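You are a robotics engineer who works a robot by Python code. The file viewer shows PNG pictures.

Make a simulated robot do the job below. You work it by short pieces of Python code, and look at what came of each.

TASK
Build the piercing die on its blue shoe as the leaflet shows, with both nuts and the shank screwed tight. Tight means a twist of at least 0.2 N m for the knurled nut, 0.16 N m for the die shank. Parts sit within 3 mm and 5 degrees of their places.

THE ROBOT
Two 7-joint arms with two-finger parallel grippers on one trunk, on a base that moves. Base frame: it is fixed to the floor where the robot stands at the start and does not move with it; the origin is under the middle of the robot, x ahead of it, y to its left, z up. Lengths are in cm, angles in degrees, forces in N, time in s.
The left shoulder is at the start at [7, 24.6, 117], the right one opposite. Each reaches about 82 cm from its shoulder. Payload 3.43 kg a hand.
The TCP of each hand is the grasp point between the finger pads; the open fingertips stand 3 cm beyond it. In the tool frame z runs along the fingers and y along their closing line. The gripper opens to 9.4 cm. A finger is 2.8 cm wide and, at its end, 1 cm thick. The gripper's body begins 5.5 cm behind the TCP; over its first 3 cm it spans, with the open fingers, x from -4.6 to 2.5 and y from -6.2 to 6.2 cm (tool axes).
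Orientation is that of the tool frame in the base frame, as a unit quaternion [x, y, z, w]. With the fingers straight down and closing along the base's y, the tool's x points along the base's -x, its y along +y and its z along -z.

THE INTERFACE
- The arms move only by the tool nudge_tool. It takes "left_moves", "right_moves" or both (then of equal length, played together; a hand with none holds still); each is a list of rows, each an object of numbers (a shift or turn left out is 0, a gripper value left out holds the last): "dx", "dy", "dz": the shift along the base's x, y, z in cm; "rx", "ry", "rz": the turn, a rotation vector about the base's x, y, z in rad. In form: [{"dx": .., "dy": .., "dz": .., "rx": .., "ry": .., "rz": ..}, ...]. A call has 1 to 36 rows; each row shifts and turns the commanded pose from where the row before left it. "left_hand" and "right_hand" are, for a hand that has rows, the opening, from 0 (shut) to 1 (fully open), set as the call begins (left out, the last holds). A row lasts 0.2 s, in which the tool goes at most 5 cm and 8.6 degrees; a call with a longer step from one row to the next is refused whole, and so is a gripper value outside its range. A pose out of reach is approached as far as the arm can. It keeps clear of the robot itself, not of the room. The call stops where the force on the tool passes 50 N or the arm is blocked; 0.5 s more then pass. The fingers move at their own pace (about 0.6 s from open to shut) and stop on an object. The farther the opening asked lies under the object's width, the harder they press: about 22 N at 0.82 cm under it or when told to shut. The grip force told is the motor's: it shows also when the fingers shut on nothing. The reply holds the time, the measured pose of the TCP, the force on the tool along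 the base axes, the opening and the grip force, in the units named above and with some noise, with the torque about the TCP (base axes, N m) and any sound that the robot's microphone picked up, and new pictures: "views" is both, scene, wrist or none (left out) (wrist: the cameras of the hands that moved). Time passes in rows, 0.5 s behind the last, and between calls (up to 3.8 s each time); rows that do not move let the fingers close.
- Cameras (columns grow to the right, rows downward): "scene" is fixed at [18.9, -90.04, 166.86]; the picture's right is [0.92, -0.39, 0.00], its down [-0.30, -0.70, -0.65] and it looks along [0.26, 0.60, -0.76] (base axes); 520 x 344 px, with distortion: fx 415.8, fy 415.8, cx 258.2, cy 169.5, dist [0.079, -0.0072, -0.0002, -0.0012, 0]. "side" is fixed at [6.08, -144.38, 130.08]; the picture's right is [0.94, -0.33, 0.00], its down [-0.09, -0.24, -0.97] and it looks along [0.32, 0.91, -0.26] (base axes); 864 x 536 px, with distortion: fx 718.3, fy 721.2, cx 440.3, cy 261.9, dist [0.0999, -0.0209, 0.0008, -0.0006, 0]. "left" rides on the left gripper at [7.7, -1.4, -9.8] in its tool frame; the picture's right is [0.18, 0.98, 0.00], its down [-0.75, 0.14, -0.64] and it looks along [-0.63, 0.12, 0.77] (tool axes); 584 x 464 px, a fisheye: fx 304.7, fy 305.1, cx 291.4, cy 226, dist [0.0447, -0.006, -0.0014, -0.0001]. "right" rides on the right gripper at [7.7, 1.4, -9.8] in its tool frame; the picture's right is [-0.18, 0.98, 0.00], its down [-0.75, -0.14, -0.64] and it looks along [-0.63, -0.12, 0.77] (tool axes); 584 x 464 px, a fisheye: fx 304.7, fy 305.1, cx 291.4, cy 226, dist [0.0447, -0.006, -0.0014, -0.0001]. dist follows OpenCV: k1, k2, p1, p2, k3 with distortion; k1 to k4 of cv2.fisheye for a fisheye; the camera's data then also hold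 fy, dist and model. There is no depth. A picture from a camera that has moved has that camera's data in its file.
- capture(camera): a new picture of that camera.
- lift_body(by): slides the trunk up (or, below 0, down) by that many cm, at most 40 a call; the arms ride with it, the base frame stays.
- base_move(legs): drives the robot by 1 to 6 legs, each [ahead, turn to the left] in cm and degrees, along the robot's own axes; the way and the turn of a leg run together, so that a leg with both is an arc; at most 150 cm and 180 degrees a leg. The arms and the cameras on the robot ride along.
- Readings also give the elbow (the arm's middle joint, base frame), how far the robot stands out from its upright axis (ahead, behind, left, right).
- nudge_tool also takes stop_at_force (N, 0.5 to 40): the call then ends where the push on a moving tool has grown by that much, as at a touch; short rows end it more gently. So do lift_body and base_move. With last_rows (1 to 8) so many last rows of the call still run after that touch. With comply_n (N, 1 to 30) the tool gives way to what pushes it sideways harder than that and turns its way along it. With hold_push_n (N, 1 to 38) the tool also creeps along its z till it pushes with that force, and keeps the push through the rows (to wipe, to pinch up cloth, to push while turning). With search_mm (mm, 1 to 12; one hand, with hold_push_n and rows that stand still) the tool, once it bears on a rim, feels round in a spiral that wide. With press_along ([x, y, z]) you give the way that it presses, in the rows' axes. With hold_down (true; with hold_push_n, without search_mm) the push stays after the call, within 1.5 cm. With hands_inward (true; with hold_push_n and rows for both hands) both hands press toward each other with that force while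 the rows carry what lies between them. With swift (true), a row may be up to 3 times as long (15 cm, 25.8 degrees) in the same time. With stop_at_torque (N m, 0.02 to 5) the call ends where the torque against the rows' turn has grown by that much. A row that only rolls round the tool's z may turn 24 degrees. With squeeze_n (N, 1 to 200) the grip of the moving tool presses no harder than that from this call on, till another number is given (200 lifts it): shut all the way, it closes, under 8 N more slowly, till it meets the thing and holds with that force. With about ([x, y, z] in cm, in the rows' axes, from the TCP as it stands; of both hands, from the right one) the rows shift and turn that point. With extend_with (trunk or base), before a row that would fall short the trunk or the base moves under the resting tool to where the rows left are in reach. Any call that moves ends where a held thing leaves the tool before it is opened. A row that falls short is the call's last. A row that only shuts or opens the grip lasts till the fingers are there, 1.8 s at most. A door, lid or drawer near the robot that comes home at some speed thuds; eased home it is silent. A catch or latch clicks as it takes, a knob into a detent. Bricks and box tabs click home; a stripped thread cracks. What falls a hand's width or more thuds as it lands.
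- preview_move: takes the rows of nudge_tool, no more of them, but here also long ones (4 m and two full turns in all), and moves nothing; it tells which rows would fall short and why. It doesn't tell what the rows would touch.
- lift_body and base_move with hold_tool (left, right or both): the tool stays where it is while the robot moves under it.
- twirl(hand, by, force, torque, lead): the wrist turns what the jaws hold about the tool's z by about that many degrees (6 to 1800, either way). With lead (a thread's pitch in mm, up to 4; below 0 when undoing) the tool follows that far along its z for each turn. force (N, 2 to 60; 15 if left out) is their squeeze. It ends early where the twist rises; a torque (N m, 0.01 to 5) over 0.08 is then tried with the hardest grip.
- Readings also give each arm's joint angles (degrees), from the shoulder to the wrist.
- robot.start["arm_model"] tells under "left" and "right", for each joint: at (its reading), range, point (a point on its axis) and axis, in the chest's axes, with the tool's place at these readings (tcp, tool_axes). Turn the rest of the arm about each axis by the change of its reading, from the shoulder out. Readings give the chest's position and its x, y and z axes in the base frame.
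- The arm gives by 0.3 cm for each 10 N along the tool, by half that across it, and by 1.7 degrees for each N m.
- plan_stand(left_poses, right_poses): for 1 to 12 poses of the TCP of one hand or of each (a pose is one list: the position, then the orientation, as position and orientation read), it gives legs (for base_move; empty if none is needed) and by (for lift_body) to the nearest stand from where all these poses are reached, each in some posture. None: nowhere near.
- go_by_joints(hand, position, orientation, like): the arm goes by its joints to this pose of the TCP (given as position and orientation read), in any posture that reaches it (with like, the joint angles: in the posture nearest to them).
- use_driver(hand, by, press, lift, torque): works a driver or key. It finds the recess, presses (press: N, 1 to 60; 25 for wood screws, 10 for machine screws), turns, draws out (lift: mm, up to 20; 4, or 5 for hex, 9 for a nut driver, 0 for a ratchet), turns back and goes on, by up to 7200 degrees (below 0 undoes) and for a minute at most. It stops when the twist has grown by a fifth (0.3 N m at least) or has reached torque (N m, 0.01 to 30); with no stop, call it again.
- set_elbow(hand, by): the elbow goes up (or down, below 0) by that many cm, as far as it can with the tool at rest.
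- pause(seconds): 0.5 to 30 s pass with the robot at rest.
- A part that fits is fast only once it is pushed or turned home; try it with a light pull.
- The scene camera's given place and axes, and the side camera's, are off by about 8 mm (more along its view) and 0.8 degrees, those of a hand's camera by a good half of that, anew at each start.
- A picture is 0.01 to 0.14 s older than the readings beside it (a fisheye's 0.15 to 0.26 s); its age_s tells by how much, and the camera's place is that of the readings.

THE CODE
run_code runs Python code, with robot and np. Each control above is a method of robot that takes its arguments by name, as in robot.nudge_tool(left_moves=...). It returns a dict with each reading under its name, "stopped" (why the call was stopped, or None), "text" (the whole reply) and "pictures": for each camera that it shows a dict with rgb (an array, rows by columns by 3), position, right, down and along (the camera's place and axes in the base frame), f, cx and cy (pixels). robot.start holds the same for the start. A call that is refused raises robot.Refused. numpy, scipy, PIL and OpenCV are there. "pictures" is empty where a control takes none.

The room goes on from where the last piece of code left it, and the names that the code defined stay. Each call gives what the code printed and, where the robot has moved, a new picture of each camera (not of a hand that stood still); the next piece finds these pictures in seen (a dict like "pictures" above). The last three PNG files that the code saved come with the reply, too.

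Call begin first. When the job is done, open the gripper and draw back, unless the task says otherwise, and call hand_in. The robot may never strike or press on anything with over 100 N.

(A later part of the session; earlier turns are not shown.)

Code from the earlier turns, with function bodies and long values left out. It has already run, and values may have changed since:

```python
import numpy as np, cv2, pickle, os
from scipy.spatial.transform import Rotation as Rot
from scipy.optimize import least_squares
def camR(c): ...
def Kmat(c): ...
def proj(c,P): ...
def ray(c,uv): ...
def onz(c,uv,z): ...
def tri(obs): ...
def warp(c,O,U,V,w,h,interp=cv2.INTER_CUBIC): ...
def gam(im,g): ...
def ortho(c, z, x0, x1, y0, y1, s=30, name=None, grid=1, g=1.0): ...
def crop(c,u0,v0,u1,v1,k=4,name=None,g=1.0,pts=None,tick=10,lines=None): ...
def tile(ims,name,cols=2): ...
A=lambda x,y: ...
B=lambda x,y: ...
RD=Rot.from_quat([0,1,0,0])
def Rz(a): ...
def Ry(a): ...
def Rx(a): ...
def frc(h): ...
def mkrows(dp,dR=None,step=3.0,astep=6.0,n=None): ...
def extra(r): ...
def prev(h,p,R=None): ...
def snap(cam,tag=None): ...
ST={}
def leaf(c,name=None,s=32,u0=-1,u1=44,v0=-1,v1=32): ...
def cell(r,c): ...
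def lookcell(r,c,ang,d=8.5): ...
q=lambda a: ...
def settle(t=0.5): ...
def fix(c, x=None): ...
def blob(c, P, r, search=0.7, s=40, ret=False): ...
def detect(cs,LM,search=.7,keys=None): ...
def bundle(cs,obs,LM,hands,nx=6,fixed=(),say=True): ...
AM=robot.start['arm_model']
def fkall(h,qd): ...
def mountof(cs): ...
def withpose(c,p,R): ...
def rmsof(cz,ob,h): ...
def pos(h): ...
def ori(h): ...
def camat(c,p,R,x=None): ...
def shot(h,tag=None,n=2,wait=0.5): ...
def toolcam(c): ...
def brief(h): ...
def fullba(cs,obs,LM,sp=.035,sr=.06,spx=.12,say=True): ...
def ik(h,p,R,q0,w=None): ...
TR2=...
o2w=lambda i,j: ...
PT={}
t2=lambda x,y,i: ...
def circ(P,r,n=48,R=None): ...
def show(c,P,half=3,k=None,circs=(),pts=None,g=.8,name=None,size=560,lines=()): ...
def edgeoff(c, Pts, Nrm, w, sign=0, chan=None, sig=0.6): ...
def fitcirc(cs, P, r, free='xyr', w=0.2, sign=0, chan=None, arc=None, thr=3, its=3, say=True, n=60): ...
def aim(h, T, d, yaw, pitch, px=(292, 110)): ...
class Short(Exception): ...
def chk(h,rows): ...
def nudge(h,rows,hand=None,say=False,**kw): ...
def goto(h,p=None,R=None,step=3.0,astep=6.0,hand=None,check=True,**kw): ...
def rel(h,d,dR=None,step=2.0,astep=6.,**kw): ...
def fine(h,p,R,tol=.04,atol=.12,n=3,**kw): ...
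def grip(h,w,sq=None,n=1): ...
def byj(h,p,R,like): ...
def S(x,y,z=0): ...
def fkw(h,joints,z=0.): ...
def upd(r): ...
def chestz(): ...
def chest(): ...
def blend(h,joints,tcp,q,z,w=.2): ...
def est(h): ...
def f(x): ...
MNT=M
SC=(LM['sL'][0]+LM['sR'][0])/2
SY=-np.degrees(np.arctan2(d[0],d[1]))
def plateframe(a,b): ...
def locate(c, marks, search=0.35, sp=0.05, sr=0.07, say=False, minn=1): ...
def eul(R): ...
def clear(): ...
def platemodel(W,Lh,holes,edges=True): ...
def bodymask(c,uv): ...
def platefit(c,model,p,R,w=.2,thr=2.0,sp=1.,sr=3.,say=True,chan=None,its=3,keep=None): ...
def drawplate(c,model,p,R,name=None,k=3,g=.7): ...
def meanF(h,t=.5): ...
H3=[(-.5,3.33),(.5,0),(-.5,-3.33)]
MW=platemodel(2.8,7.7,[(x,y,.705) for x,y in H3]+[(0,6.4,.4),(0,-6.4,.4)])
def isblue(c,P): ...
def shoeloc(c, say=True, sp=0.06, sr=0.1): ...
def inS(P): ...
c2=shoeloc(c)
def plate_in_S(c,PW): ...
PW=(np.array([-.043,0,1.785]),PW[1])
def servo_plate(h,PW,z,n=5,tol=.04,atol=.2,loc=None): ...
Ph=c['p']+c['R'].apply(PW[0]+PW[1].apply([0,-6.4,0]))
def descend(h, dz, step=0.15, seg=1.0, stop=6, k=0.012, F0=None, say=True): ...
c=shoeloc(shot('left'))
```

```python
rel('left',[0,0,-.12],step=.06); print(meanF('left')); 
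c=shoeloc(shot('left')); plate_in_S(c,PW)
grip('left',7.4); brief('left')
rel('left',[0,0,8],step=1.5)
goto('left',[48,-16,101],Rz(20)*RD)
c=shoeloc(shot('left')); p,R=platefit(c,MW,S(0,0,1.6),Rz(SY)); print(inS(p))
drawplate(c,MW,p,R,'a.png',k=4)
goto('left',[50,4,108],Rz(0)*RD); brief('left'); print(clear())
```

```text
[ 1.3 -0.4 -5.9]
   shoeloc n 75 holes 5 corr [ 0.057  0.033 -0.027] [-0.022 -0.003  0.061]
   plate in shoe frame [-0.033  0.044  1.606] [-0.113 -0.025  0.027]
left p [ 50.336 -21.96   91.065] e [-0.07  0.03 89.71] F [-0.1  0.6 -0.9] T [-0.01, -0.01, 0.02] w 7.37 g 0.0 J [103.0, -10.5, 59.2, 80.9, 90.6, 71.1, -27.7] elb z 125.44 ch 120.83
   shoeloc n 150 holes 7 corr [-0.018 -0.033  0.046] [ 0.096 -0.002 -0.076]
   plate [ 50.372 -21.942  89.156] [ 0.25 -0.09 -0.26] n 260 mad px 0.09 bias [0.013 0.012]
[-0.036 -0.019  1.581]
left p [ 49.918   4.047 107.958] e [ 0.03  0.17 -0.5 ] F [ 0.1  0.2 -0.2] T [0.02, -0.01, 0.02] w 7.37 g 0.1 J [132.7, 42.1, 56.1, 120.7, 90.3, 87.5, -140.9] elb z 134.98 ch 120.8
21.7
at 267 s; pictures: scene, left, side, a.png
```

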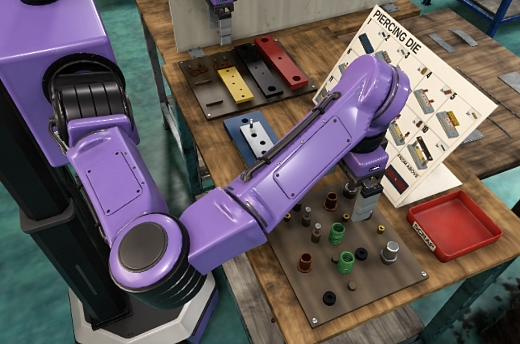

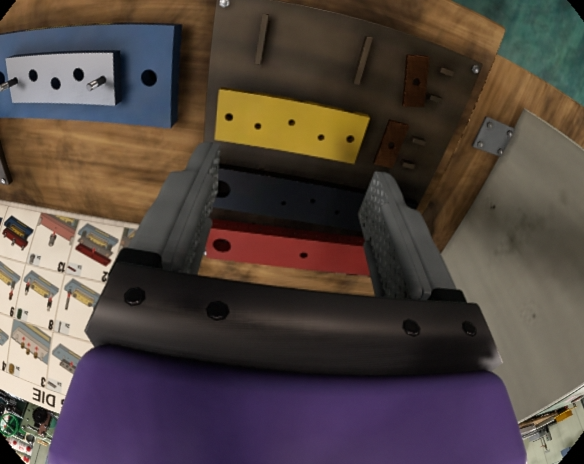

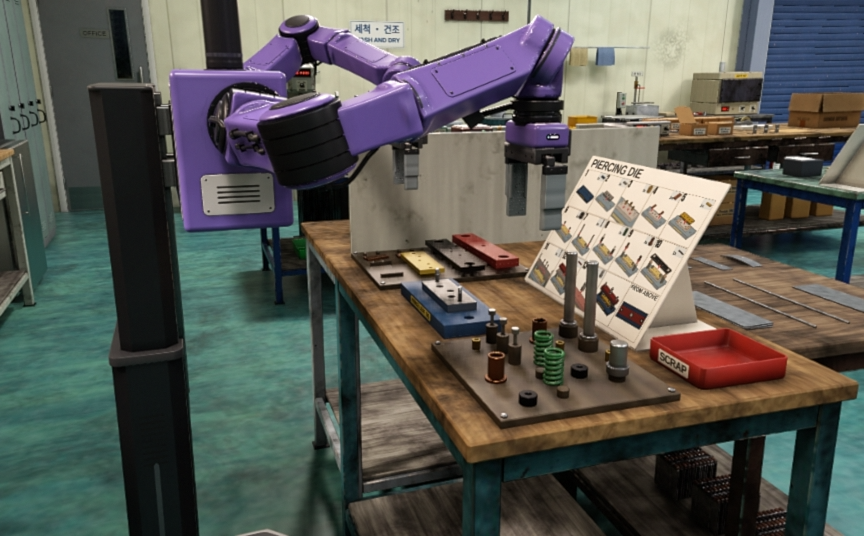

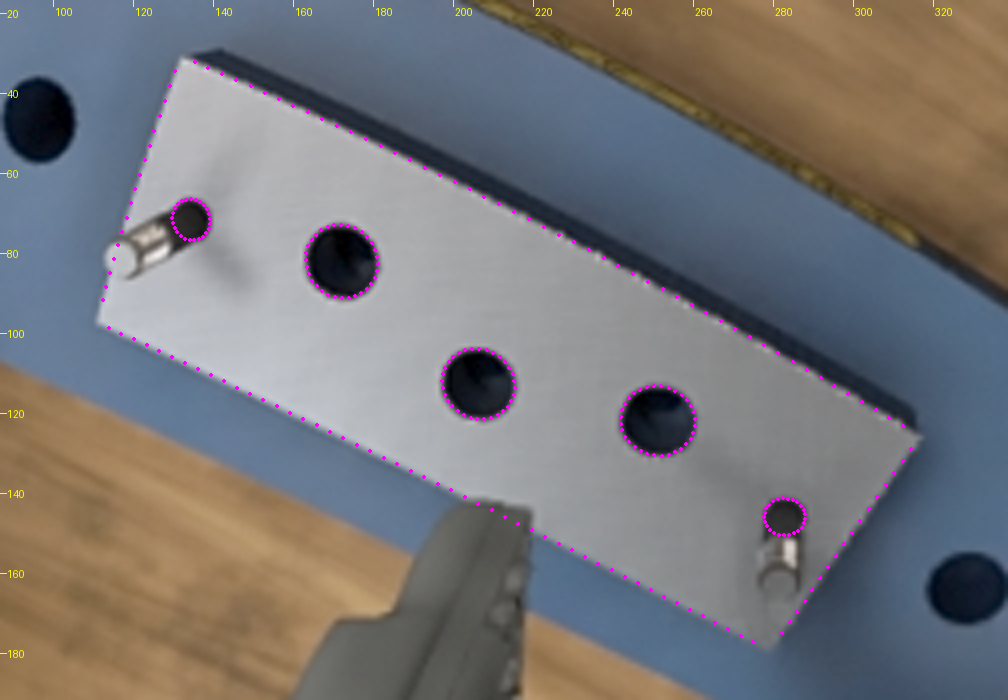

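```python
def ik(h,p,R,q0,w=None):
    z=chestz(); rng=np.array(AM[h]['range']); q0=np.array(q0,float); w=np.ones(7) if w is None else np.array(w,float)
    def f(q):
        pp,Rm,_=fkw(h,q,z); return np.r_[(pp-p)*3,np.degrees((Rm*R.inv()).as_rotvec())*1,(q-q0)*0.01*w]
    o=least_squares(f,np.clip(q0,rng[:,0]+3,rng[:,1]-3),bounds=(rng[:,0]+1,rng[:,1]-1),max_nfev=200)
    return np.round(o.x,1),round(float(np.abs(o.fun[:6]).max()),3),np.round(fkw(h,o.x,z)[2][3],1)
DP=(p.copy(),R)
for pp_ in ([50,-44,106],[47.3,-43.7,90],[50,-22,93],[46.6,-64,90],[62,-61,92]):
    for j2 in (20,45,65):
        print(pp_,*ik('right',np.array(pp_,float),RD,[140,j2,20,120,-30,-70,60],[.2,5,.2,.2,.2,.2,.2]))
goto('right',[48,-46,104],RD,hand=2.3/9.4); brief('right')
```

```text
[50, -44, 106] [169.   53.5   5.1 121.7 -39.4 -78.5  53.3] 0.552 [ 22.4 -57.6 137.3]
[50, -44, 106] [169.   59.2   7.4 122.2 -41.9 -83.6  57.4] 0.163 [ 22.  -59.2 135.1]
[50, -44, 106] [167.6  65.   11.1 122.4 -43.9 -89.5  61.6] 0.0 [ 21.8 -60.5 132.6]
[47.3, -43.7, 90] [142.   20.2  -9.4 124.3 -29.7 -19.8  18.6] 0.001 [ 35.1 -44.9 140.2]
[47.3, -43.7, 90] [144.6  45.   -1.  124.3 -65.  -41.5  52.6] 0.0 [ 30.4 -55.  135.7]
[47.3, -43.7, 90] [142.3  65.    8.8 124.3 -73.4 -62.4  61.8] 0.0 [ 26.2 -60.5 129. ]
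[50, -22, 93] [128.5  19.9  33.9 118.4 -54.1 -48.7  82.3] 0.0 [ 39.4 -42.8 136.2]
[50, -22, 93] [ 91.7  44.   73.1 118.4 -69.8 -90.2 101.9] 0.002 [ 39.  -52.5 120.6]
[50, -22, 93] [  76.7   45.7   88.8  118.5  -71.4 -102.6  105.6] 0.031 [ 37.9 -53.1 115.6]
[46.6, -64, 90] [130.5  20.6 -37.7 102.   42.3 -36.7 -58.7] 0.002 [ 37.8 -46.4 136.2]
[46.6, -64, 90] [149.   45.3 -27.7 102.  -24.9 -37.1  -9.3] 0.001 [ 28.4 -56.  136.1]
[46.6, -64, 90] [166.7  65.  -27.1 102.  -53.2 -55.1  14.8] 0.001 [ 21.3 -61.3 130.9]
[62, -61, 92] [120.1  20.5 -22.2  72.5  27.5 -54.5 -22.8] 0.001 [ 40.6 -45.6 131.8]
[62, -61, 92] [123.9  45.1   7.2  72.5 -23.  -60.6   7.1] 0.0 [ 35.  -54.7 129.9]
[62, -61, 92] [105.7  64.6  50.   72.5 -52.1 -80.3  25.7] 0.001 [ 30.6 -59.7 122.9]
right p [ 47.942 -46.047 103.963] e [-0.09 -0.03  0.06] F [-0.8 -0.4  0.1] T [0.0, 0.04, 0.01] w 2.28 g 0.1 J [161.4, 89.1, 22.2, 125.8, -50.2, -113.0, 73.4] elb z 121.36 ch 120.82
at 269 s; pictures: scene, right, side
```

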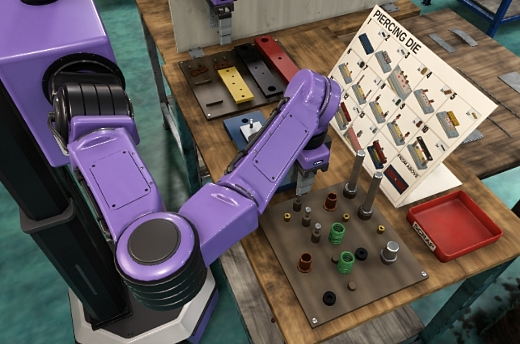

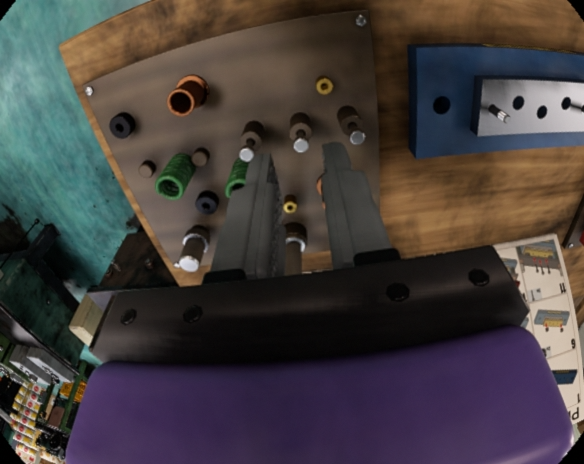

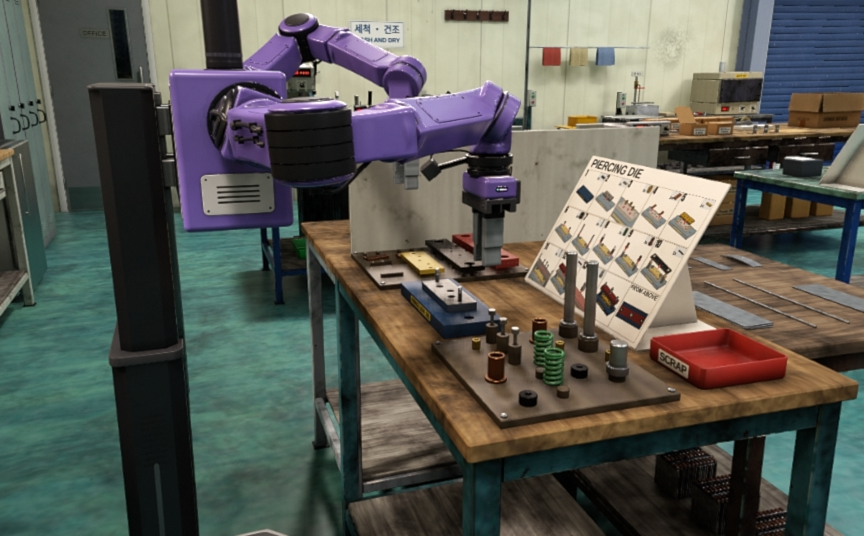

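```python
sd=snap('side'); pr,Rr=est('right')
pts=[pr+Rr.apply([x,y,z]) for x in (-4.6,2.5) for y in (-6.2,6.2) for z in (-5.5,-8.5)]+[pr+Rr.apply([0,0,3]),pr+Rr.apply(MNT['right'][0])]
show(sd,pr+[0,0,7],15,pts=pts,size=1000,g=.6,name='a.png')
BV=[]
for z in (97,92.5):
    fine('right',[47.35,-43.7,z],RD); BV.append(shot('right')); brief('right')
x=fitcirc(BV+[TR2[0],TR2[5]],PT['bt1'],.68,'xyzr',.2,-1,thr=1.5)
x=fitcirc(BV[1:],x[:3],.68,'xyr',.2,-1,thr=1.5)
x2=fitcirc(BV[1:],x[:3],.3,'xyr',.15,1,thr=1.5)
show(BV[1],x[:3],2,circs=[(x[:3],x[3]),(x2[:3],x2[3]),(x[:3]-[0,0,1.6],x[3])],name='b.png',size=800,g=.6)
```

```text
right p [ 47.289 -43.704  97.077] e [ 0.1  -0.01  0.14] F [ 0.2 -0.3  0.1] T [-0.05, 0.01, 0.0] w 2.28 g 0.0 J [151.6, 83.0, 18.5, 128.2, -63.3, -93.5, 69.2] elb z 123.22 ch 120.32
right p [ 47.348 -43.775  92.389] e [0.01 0.03 0.11] F [-0.5  0.8  0.5] T [0.01, 0.01, -0.01] w 2.28 g 0.0 J [140.9, 76.9, 17.9, 125.6, -72.2, -78.4, 65.2] elb z 124.97 ch 121.1
   circle [ 47.353 -43.709  87.629   0.678] n 240 mad 0.012
   circle [ 47.39  -43.756  87.629   0.681] n 60 mad 0.010
   circle [ 47.39  -43.771  87.629   0.354] n 60 mad 0.005
at 275 s; pictures: scene, right, side, a.png, b.png
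```

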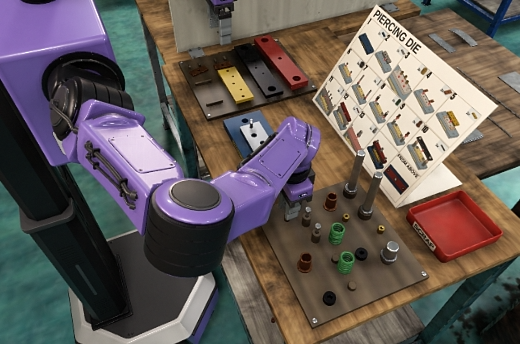

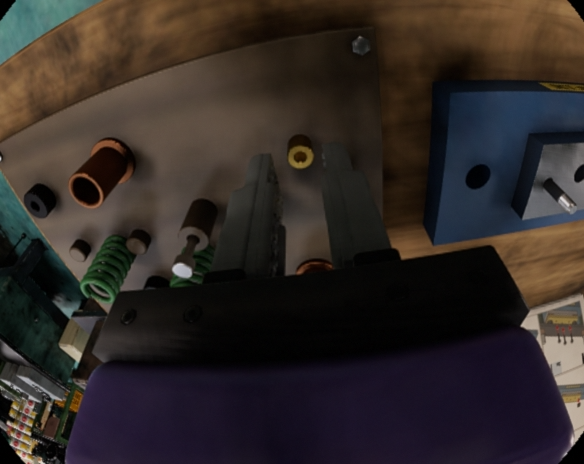

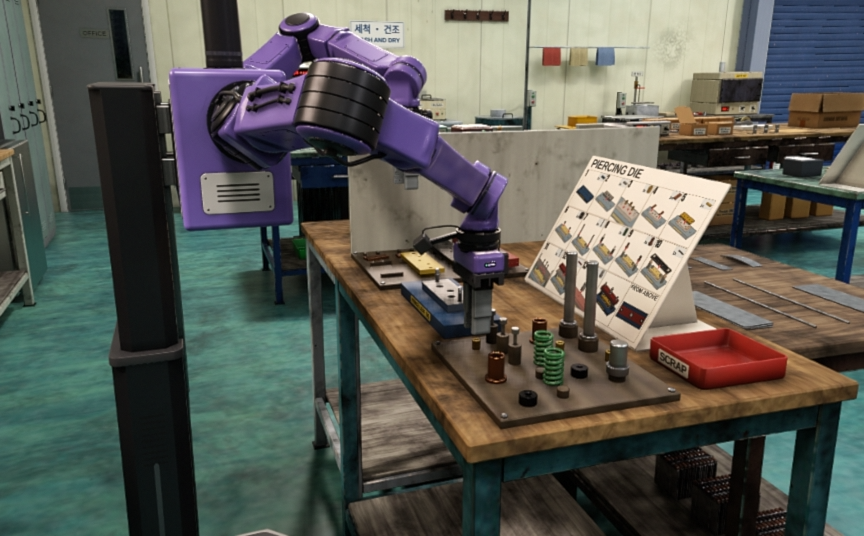

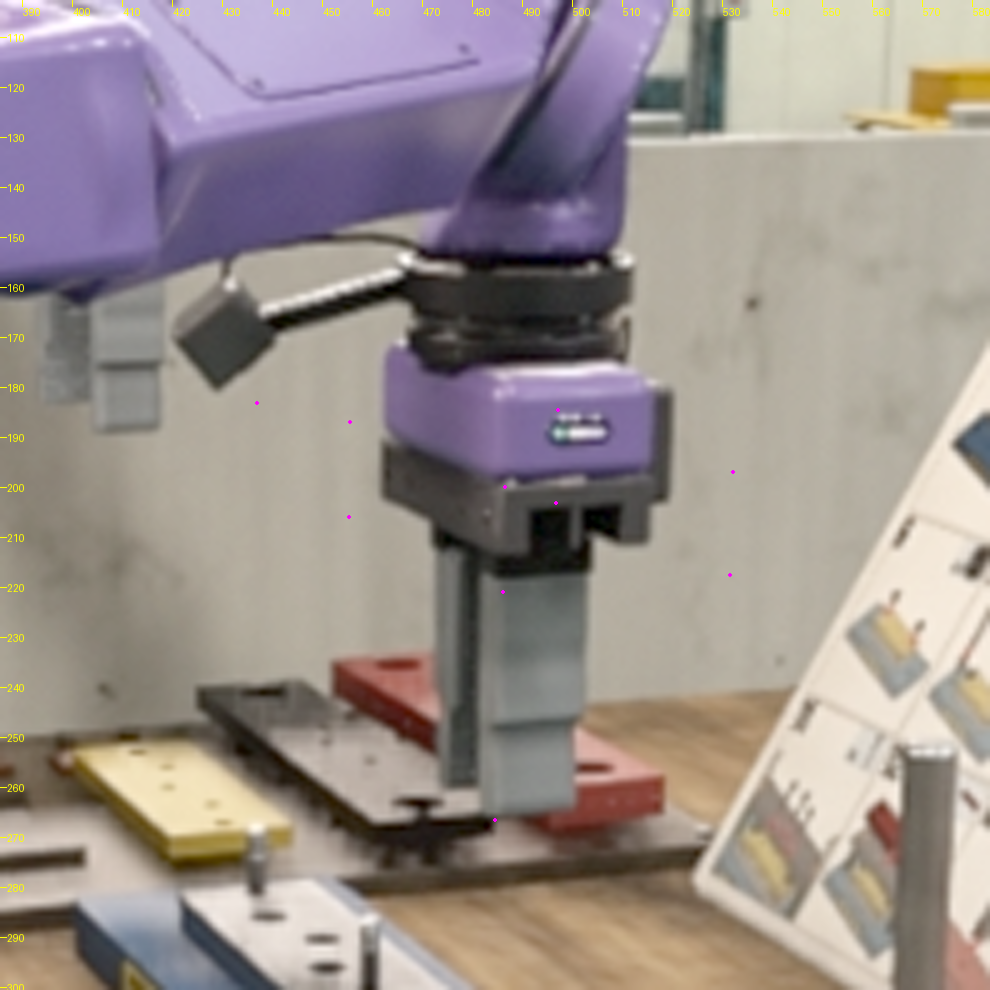

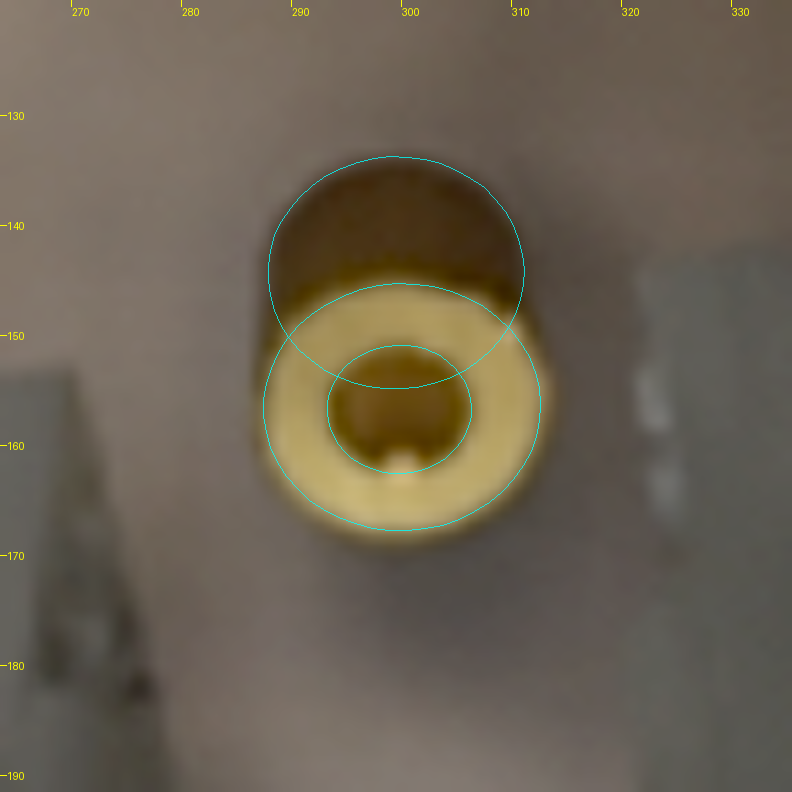

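```python
c=BV[1]; tgt=np.array([47.39,-43.765,87.63+3-.7])
rel('right',tgt-c['p'],RD*c['R'].inv(),step=.6,stop_at_force=5); brief('right')
c=shot('right'); tc=toolcam(c)
xi=fitcirc([tc],[0,0,2.3],.354,'xyr',.15,1,thr=1.5)
grip('right',0); brief('right')
rel('right',[0,0,1.5],step=.5); brief('right')
c=shot('right'); tc=toolcam(c)
xi2=fitcirc([tc],[0,0,2.3],.354,'xyr',.15,1,thr=1.5)
show(tc,xi2[:3],2,circs=[(xi2[:3],xi2[3]),(xi2[:3],.7),(xi2[:3]+[0,0,1.6],.7)],name='a.png',size=800,g=.6)
```

```text
right p [ 47.406 -43.799  89.949] e [-0.05  0.1  -0.36] F [ 0.3 -0.2  0. ] T [0.03, 0.02, 0.02] w 2.28 g 0.0 J [135.2, 73.6, 18.6, 123.8, -75.6, -71.8, 64.6] elb z 125.66 ch 121.1
   circle [-0.021  0.072  2.3    0.347] n 60 mad 0.006
right p [ 47.406 -43.807  89.951] e [-0.05  0.1  -0.2 ] F [ 0.  -0.4  0. ] T [-0.02, 0.02, -0.01] w 1.25 g 22.4 J [135.2, 73.6, 18.6, 123.8, -75.6, -71.8, 64.4] elb z 125.66 ch 121.1
right p [ 47.411 -43.748  91.543] e [-0.07  0.11 -0.24] F [-0.6 -0.2  0.4] T [0.0, 0.01, 0.01] w 1.24 g 22.2 J [137.8, 75.9, 19.2, 124.9, -73.6, -76.3, 65.3] elb z 125.12 ch 121.13
   circle [-0.036 -0.008  2.3    0.345] n 58 mad 0.003
at 280 s; pictures: scene, right, side, a.png
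```

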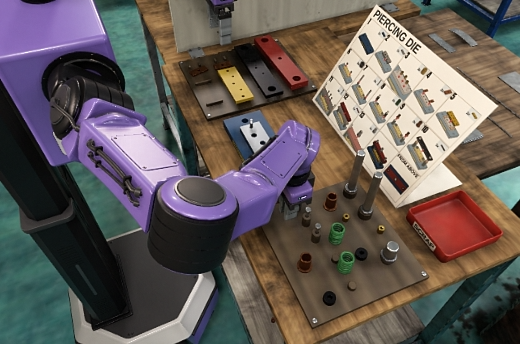

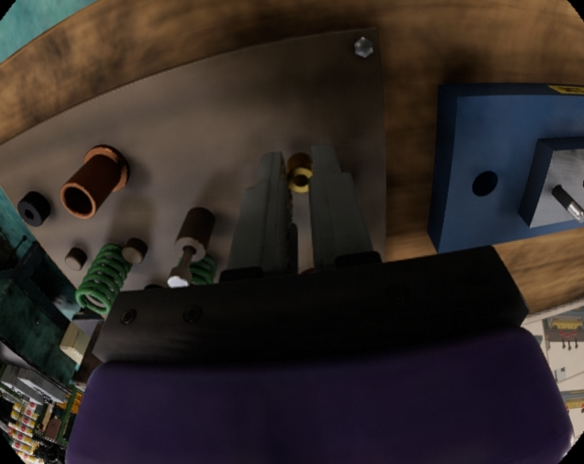

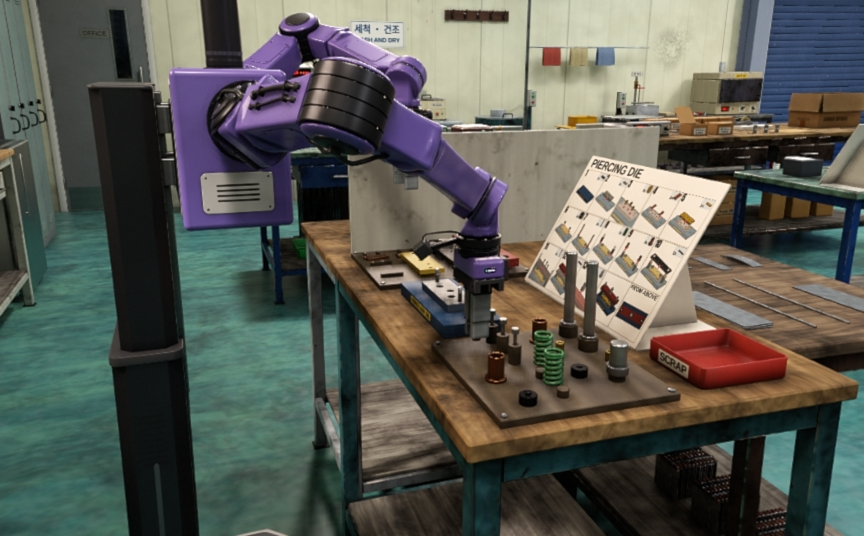

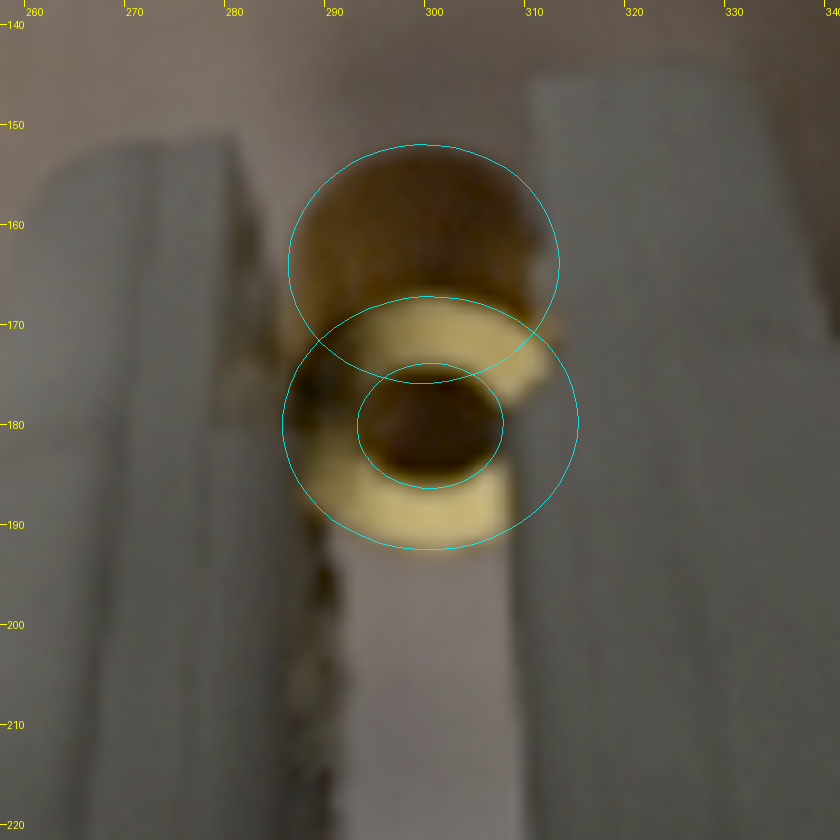

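```python
lib11=r'''
def hullmask(c,sets,grow=2):
    H,W=c['rgb'].shape[:2]; m=np.zeros((H,W),np.uint8); tc=toolcam(c)
    for Q in sets:
        uv=proj(tc,np.array(Q,float)); cv2.fillConvexPoly(m,cv2.convexHull(np.round(uv).astype(np.int32)),1)
    return cv2.dilate(m,np.ones((2*grow+1,2*grow+1),np.uint8))
def boxpts(x,y,z,n=4): return [[a,b,d] for a in np.linspace(*x,n) for b in np.linspace(*y,2) for d in np.linspace(*z,n)]
def fingermask(c,held=()):
    w=c['w']/2; S_=[]
    for s in (1,-1):
        S_.append(boxpts((-1.45,1.45),(s*(w-.05),s*(w+1.15)),(0.2,3.05)))
        S_.append(boxpts((-1.55,1.55),(s*(w-.05),s*(w+1.75)),(-2,0.5)))
        S_.append(boxpts((-1.6,1.6),(s*(w-.05),s*(w+2.1)),(-5.5,-2)))
    return hullmask(c,S_+list(held))
def cylpts(P,r,d):
    return np.r_[circ(P,r,16),circ(np.array(P,float)+d,r,16)]
def occluded(C,P,solids):
    # C, P in the shoe frame; solids: ('c',x,y,r,z0,z1) or ('b',x,y,hx,hy,z0,z1)
    t=np.linspace(0,1,160)[1:]**2*.75; Q=P[:,None,:]+(C-P)[:,None,:]*t[None,:,None]; o=np.zeros(len(P),bool)
    for s in solids:
        if s[0]=='c': ins=np.hypot(Q[...,0]-s[1],Q[...,1]-s[2])<s[3]+.17
        else: ins=(np.abs(Q[...,0]-s[1])<s[3]+.17)&(np.abs(Q[...,1]-s[2])<s[4]+.17)
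        ins&=(Q[...,2]>s[-2]-.1)&(Q[...,2]<s[-1]+.15)&(P[:,2:3]<s[-1]-.05); o|=ins.any(1)
    return o
def lift(m,x,y,z,yaw=0,edges=None):
    P,N,g=m; R=Rz(yaw); return R.apply(P)+[x,y,z],R.apply(N),g
def wloc(c,models=None,solids=None,held=(),say=False,sp=.07,sr=.1,w=.2,thr=2.0,name=None):
    models=SCENE if models is None else models; solids=SOLID if solids is None else solids
    P,N,g=[np.concatenate([m[i] for m in models]) for i in range(3)]
    Cs=inS(c['position']); ok=~occluded(Cs,P,solids)
    ok&=~((np.sum((Cs-P)*N,1)>0)&(np.sum((Cs-P)*N,1)<2.5)&(g<0))
    Pw=SC+Rz(SY).apply(P); Nw=Rz(SY).apply(N); uv=proj(c,Pw); H,W=c['rgb'].shape[:2]
    ok&=(uv[:,0]>4)&(uv[:,0]<W-5)&(uv[:,1]>4)&(uv[:,1]<H-5)&bodymask(c,uv)&(np.hypot(uv[:,0]-291,uv[:,1]-226)<320)
    fm=fingermask(c,held); ui=np.clip(np.round(uv).astype(int),0,[W-1,H-1]); ok&=fm[ui[:,1],ui[:,0]]==0
    Pw,Nw,g=Pw[ok],Nw[ok],g[ok]; x=np.zeros(7)
    cam=lambda x:camat(c,c['p']+x[:3],Rot.from_rotvec(np.radians(x[3:6]))*c['R'])
    for it in range(3):
        cc=cam(x); off,s=edgeoff(cc,Pw,Nw,w*(1,.65,.5)[it]); m=s>thr; uv=proj(cc,(Pw+Nw*off[:,None])[m])
        vc=ray(cc,uv)@camR(cc); sc=c['f']/np.linalg.norm(Pw[m]-cc['position'],axis=1)
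        def f(x):
            k=cam(x); v=vc@camR(k).T; Q=k['position']+v*((Pw[m,2]-k['position'][2])/v[:,2])[:,None]
            return np.r_[(np.sum((Q-Pw[m])*Nw[m],1)-np.where(g[m]>=0,x[6],0))*sc/.4,x[:3]/sp,x[3:6]/sr,x[6]/.01]
        o=least_squares(f,x,loss='cauchy',f_scale=1.); x=o.x
    cc=cam(x); sd=np.sqrt(np.diag(np.linalg.inv(o.jac.T@o.jac)))
    cc['fit']=(int(m.sum()),np.median(np.abs(o.fun[:-7]))*.4,x[:6],sd[:6])
    if say: print('   wloc n',m.sum(),'mad px %.2f'%cc['fit'][1],'corr',x[:6],'sd',sd[:3])
    if name: crop(cc,0,0,584,300,3,name,.7,proj(cc,Pw[m]),0)
    return cc
def toS(c,pt): return inS(c['p']+c['R'].apply(pt))
def servo(h,pt,T,R,held=(),n=5,tol=.03,atol=.35,ztol=.12,say=True,name=None,**kw):
    # bring tool point pt to T (shoe frame), tool at orientation R
    T=np.array(T,float)
    for i in range(n+1):
        c=wloc(shot(h),held=held,name=name,**kw); e=toS(c,pt)-T; dR=R*c['R'].inv(); ea=np.degrees(dR.as_rotvec())
        if say: print('   err',e,'ang',ea.round(2),'n',c['fit'][0],'mad %.2f'%c['fit'][1],'corr',c['fit'][2][:3])
        if (np.hypot(e[0],e[1])<tol and np.abs(ea).max()<atol and abs(e[2])<ztol) or i==n: break
        if np.abs(ea).max()<atol*.6: dR=Rot.identity()
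        tp=S(*T)-(dR*c['R']).apply(pt); d=tp-c['p']
        if np.linalg.norm(d)<.16:
            # small steps stick: go by way of a short rise
            nudge(h,mkrows([0,0,.4],None,.4)+mkrows(d,dR,n=1)+mkrows([0,0,-.4],None,.2))
        else: rel(h,d,dR,step=.5)
    return c,e
'''
open('lib11.py','w').write(lib11); exec(lib11)
MW=platemodel(2.8,7.7,[(x,y,.725) for x,y in H3])
dpp=inS(DP[0]); dpy=DP[1].as_euler('xyz',degrees=True)[2]-SY; print(dpp,dpy)
SCENE=[platemodel(5.5,13.5,[(0,11,.91),(0,-11,.91)]),lift(MW,dpp[0],dpp[1],1.6,dpy)]
SOLID=[('b',0,0,2.8,7.7,0,1.6),('c',0,6.4,.38,0,4.3),('c',0,-6.4,.38,0,4.3)]
HOLE=[Rz(dpy).apply([x,y,0])+[dpp[0],dpp[1],1.6] for x,y in H3]
top=np.array([-.036,-.005,2.3]); bot=top+[0,0,1.6]; held=[cylpts(top,.75,[0,0,1.6])]
goto('right',[47.4,-43.7,99],None)
goto('right',S(.5,0,11.5),Rz(60)*RD); c=wloc(shot('right'),held=held,say=True); 
RB=Rz(90+SY)*RD
goto('right',S(.5,0,9),RB); c=wloc(shot('right'),held=held,say=True); 
goto('right',S(*(HOLE[1]+[0,0,.35]))-RB.apply(bot),RB,step=1)
c,e=servo('right',bot,HOLE[1]+[0,0,.25],RB,held,name='a.png'); brief('right')
```

```text
[-0.036 -0.019  1.581] 0.13174273470552905
   wloc n 299 mad px 0.09 corr [-0.001 -0.044  0.025  0.025 -0.106  0.023] sd [0.019 0.01  0.008]
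   wloc n 225 mad px 0.11 corr [ 0.068 -0.001  0.026 -0.053 -0.031  0.007] sd [0.012 0.013 0.01 ]
   err [ 0.072 -0.014  0.068] ang [-0.18  0.14  0.06] n 189 mad 0.11 corr [ 0.062 -0.057  0.043]
   err [-0.005 -0.059  0.038] ang [-0.17  0.1   0.08] n 189 mad 0.12 corr [ 0.064 -0.003  0.021]
   err [ 0.03   0.062 -0.013] ang [-0.18  0.14  0.06] n 188 mad 0.10 corr [ 0.042 -0.012  0.046]
   err [ 0.032 -0.03  -0.011] ang [-0.21  0.12  0.07] n 187 mad 0.11 corr [ 0.026 -0.016  0.035]
   err [-0.026  0.014  0.039] ang [-0.19  0.14  0.08] n 186 mad 0.11 corr [ 0.032 -0.005  0.029]
right p [ 50.801 -21.973  93.335] e [-0.12 -0.24 89.46] F [-0.1  0.3 -0.8] T [-0.03, 0.01, 0.01] w 1.24 g 21.8 J [110.8, 36.1, 53.1, 116.9, -65.1, -71.7, 4.7] elb z 128.09 ch 121.13
at 295 s; pictures: scene, right, side, a.png
```

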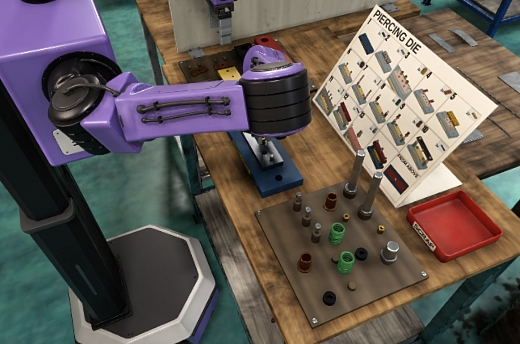

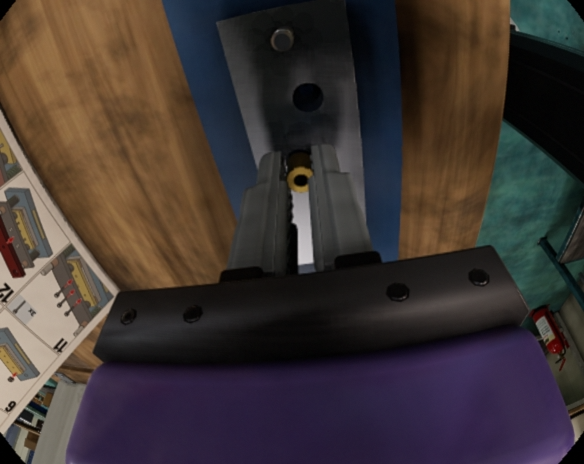

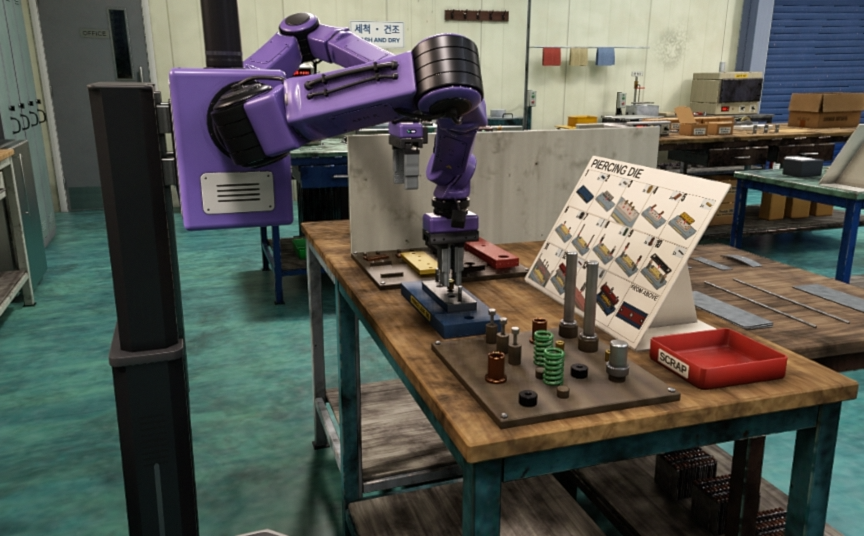

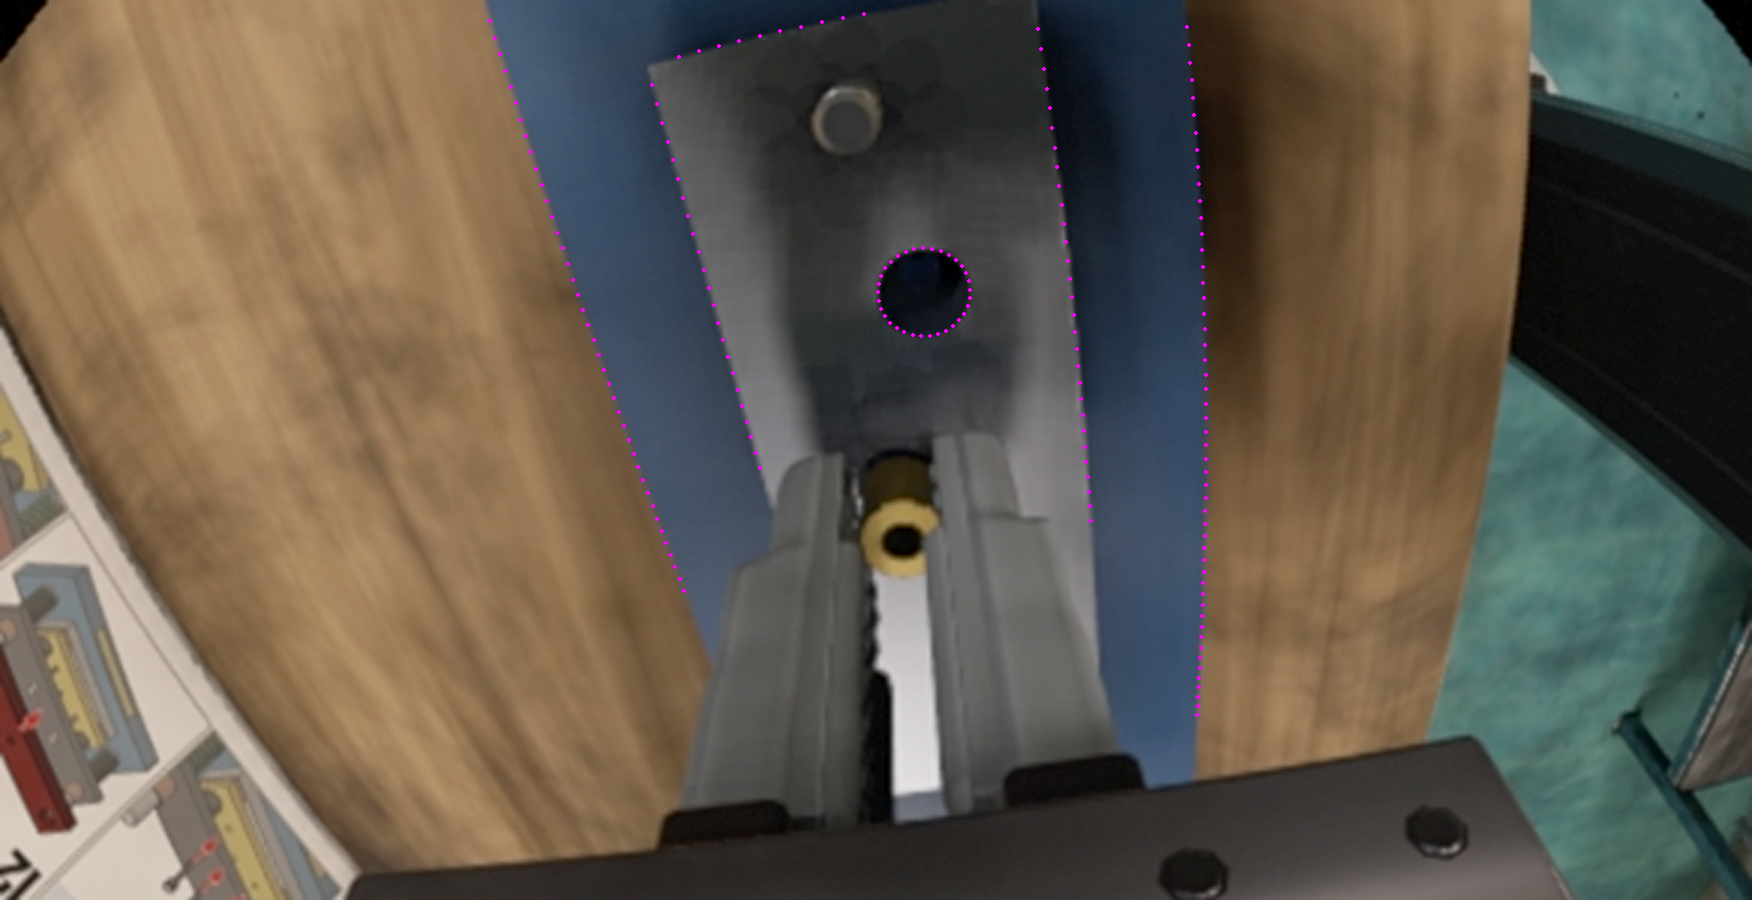

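```python
r=rel('right',[0,0,-1.02],step=.07,stop_at_force=4); print(meanF('right'))
c=wloc(shot('right'),held=held); print(toS(c,bot)-HOLE[1]); brief('right')
tc=toolcam(c); xi=fitcirc([tc],top,.35,'xyr',.15,1,thr=1.5)
show(tc,top,2,circs=[(top,.7)],name='a.png',size=700,g=.6)
```

```text
[ 0.1  0.3 -0.4]
[-0.027  0.076 -0.774]
right p [ 50.787 -21.897  92.309] e [-0.16 -0.22 89.51] F [ 0.   0.  -0.2] T [-0.01, 0.03, 0.0] w 1.24 g 21.8 J [108.6, 35.9, 53.4, 116.3, -67.2, -71.3, 5.2] elb z 127.45 ch 121.22
   circle [-0.027 -0.016  2.3    0.336] n 60 mad 0.005
at 299 s; pictures: scene, right, side, a.png
```

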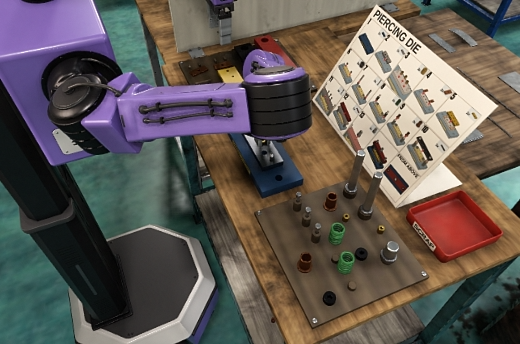

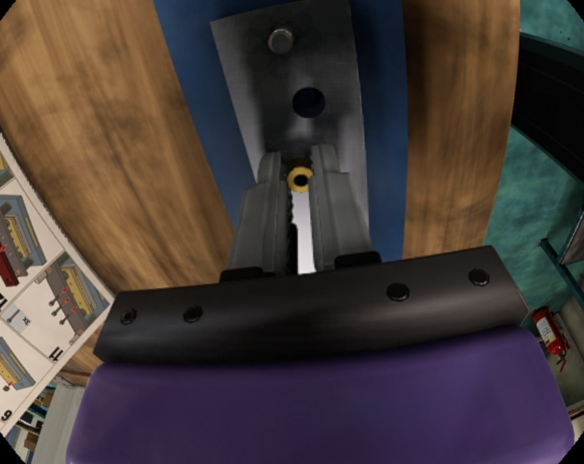

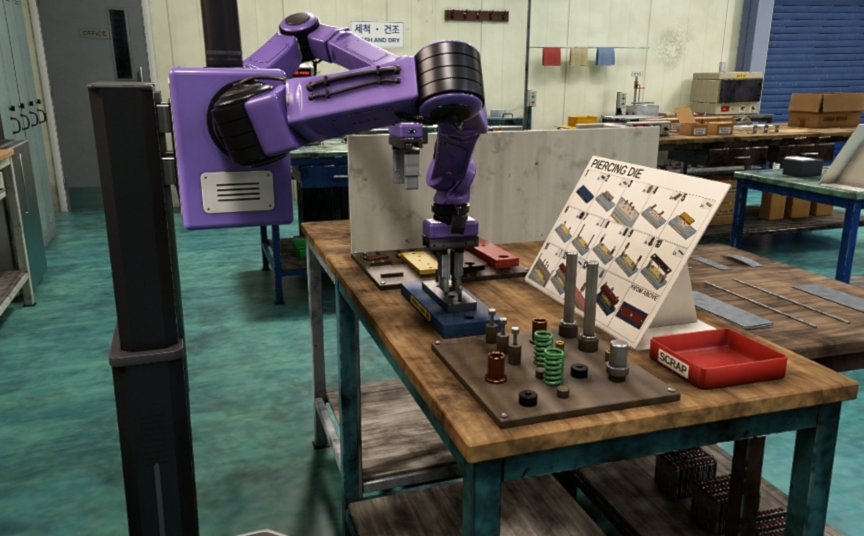

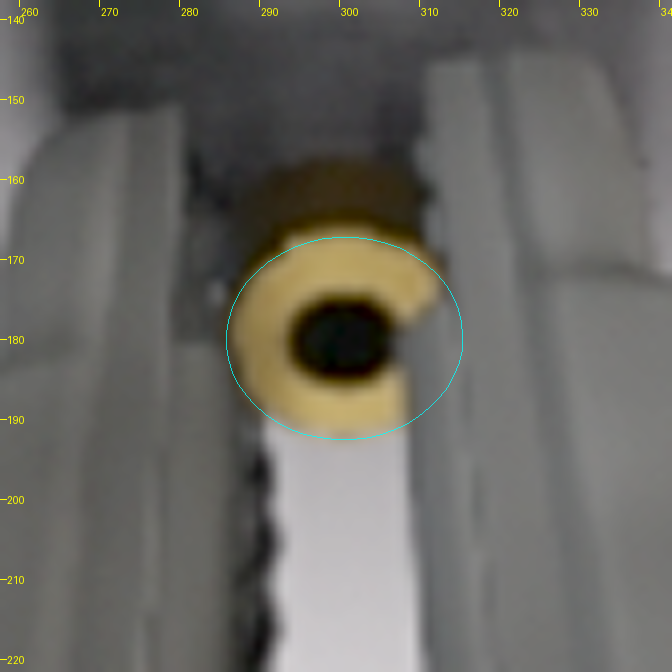

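```python
grip('right',2.4); 
rel('right',[0,0,2.5],step=1)
c=wloc(shot('right'),say=True)
P=S(*HOLE[1]); x=fitcirc([c],P,.345,'xyr',.2,1,thr=1.5); print(inS(x[:3])-HOLE[1])
show(c,P,2,circs=[(P,.725),(P,.345)],name='a.png',size=700,g=.6)
```

```text
wloc n 229 mad px 0.11 corr [ 0.071 -0.056  0.045 -0.043  0.036  0.014] sd [0.009 0.008 0.008]
   circle [ 50.826 -22.019  89.175   0.313] n 60 mad 0.007
[-0.046 -0.075 -0.   ]
at 302 s; pictures: scene, right, side, a.png
```

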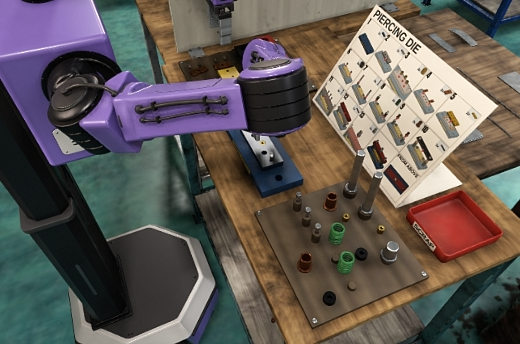

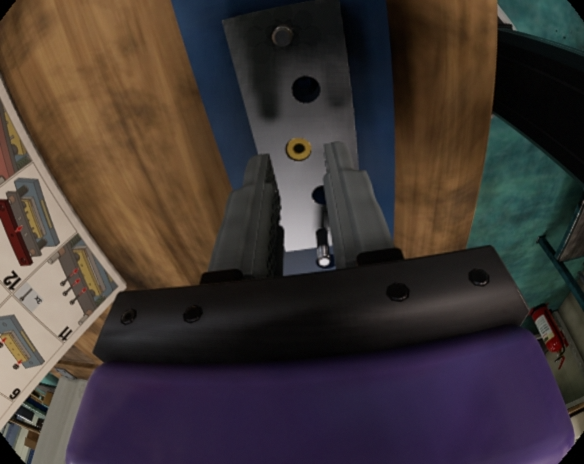

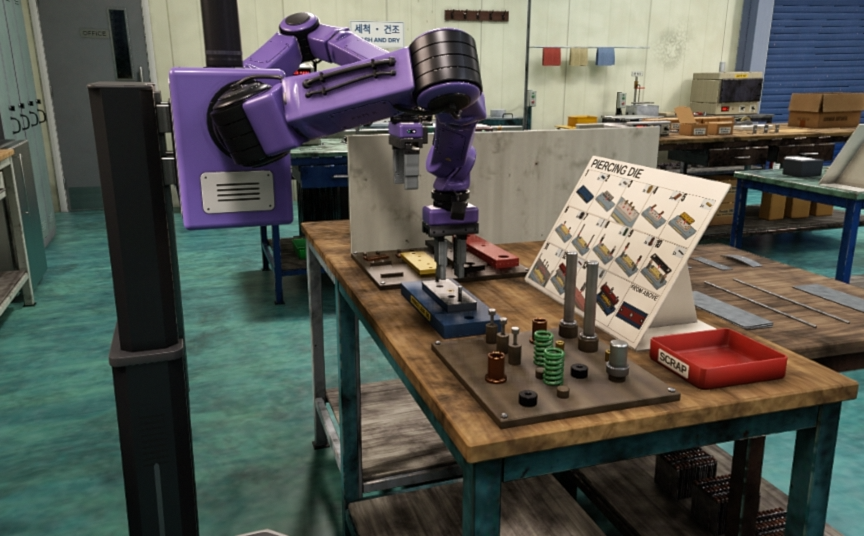

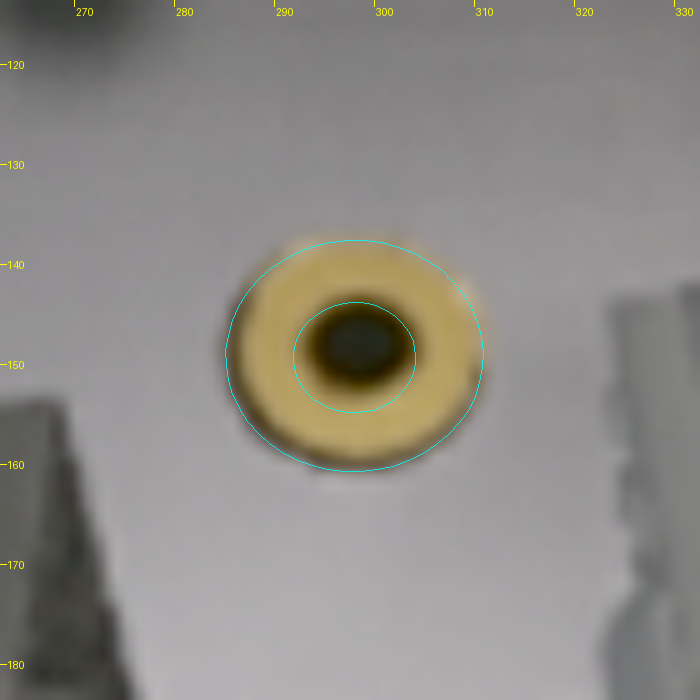

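```python
lib12=r'''
def travel(h,p,R,zs=106,hand=None,step=3):
    p=np.array(p,float); q=pos(h)
    if q[2]<zs-.3: goto(h,[q[0],q[1],zs],None,step=step)
    goto(h,[p[0],p[1],max(zs,p[2])],R,hand=hand,step=step)
    if p[2]<zs-.05: r=goto(h,p,R,step=1.5,stop_at_force=6); assert not r['stopped']
def tipat(top,R,depth,xoff=0.):
    # TCP place at which the part's axis meets the fingertips' plane 'depth' under its top
    return np.array(top,float)-[0,0,depth]-R.apply([xoff,0,3])
def toolpt(c,P): return c['R'].inv().apply(np.asarray(P)-c['p'])
def worldish(c):
    # this picture's camera with the tool at the origin but world-parallel axes
    return camat(c,np.zeros(3),c['Rg'])
'''
open('lib12.py','w').write(lib12); exec(lib12)
RG=Ry(-12)*RD; T=PT['bt2'].copy(); T[2]=87.63
travel('right',tipat(T,RG,-5),RG,hand=2.3/9.4); brief('right')
c1=shot('right')
fine('right',tipat(T,RG,-1.2),RG,step=1,stop_at_force=5); brief('right')
c=shot('right'); x=fitcirc([c],T,.345,'xyr',.2,1,thr=1.5);  x1=fitcirc([c1],T,.345,'xyr',.2,1,thr=1.5)
show(c,x[:3],2,circs=[(x[:3],x[3]),(x[:3],.68),(x[:3]-[0,0,1.6],.68)],name='a.png',size=600,g=.6)
crop(snap('side'),470,190,660,400,5,'b.png',g=.7,tick=0)
```

```text
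right p [ 58.793 -49.047  95.553] e [ -0.02 -12.14   0.07] F [-0.4  0.4  0.2] T [0.0, 0.01, -0.04] w 2.35 g 0.2 J [129.6, 72.2, 33.9, 107.4, -71.7, -69.6, 50.7] elb z 125.54 ch 120.58
right p [ 58.876 -48.988  91.726] e [ -0.14 -12.     0.15] F [-0.6  0.2  0.4] T [-0.01, -0.01, 0.0] w 2.35 g 0.0 J [124.1, 69.1, 32.6, 105.3, -75.4, -61.8, 49.7] elb z 125.31 ch 120.58
   circle [ 59.544 -49.065  87.63    0.328] n 60 mad 0.008
   circle [ 59.504 -49.027  87.63    0.328] n 60 mad 0.008
at 316 s; pictures: scene, right, side, a.png, b.png
```

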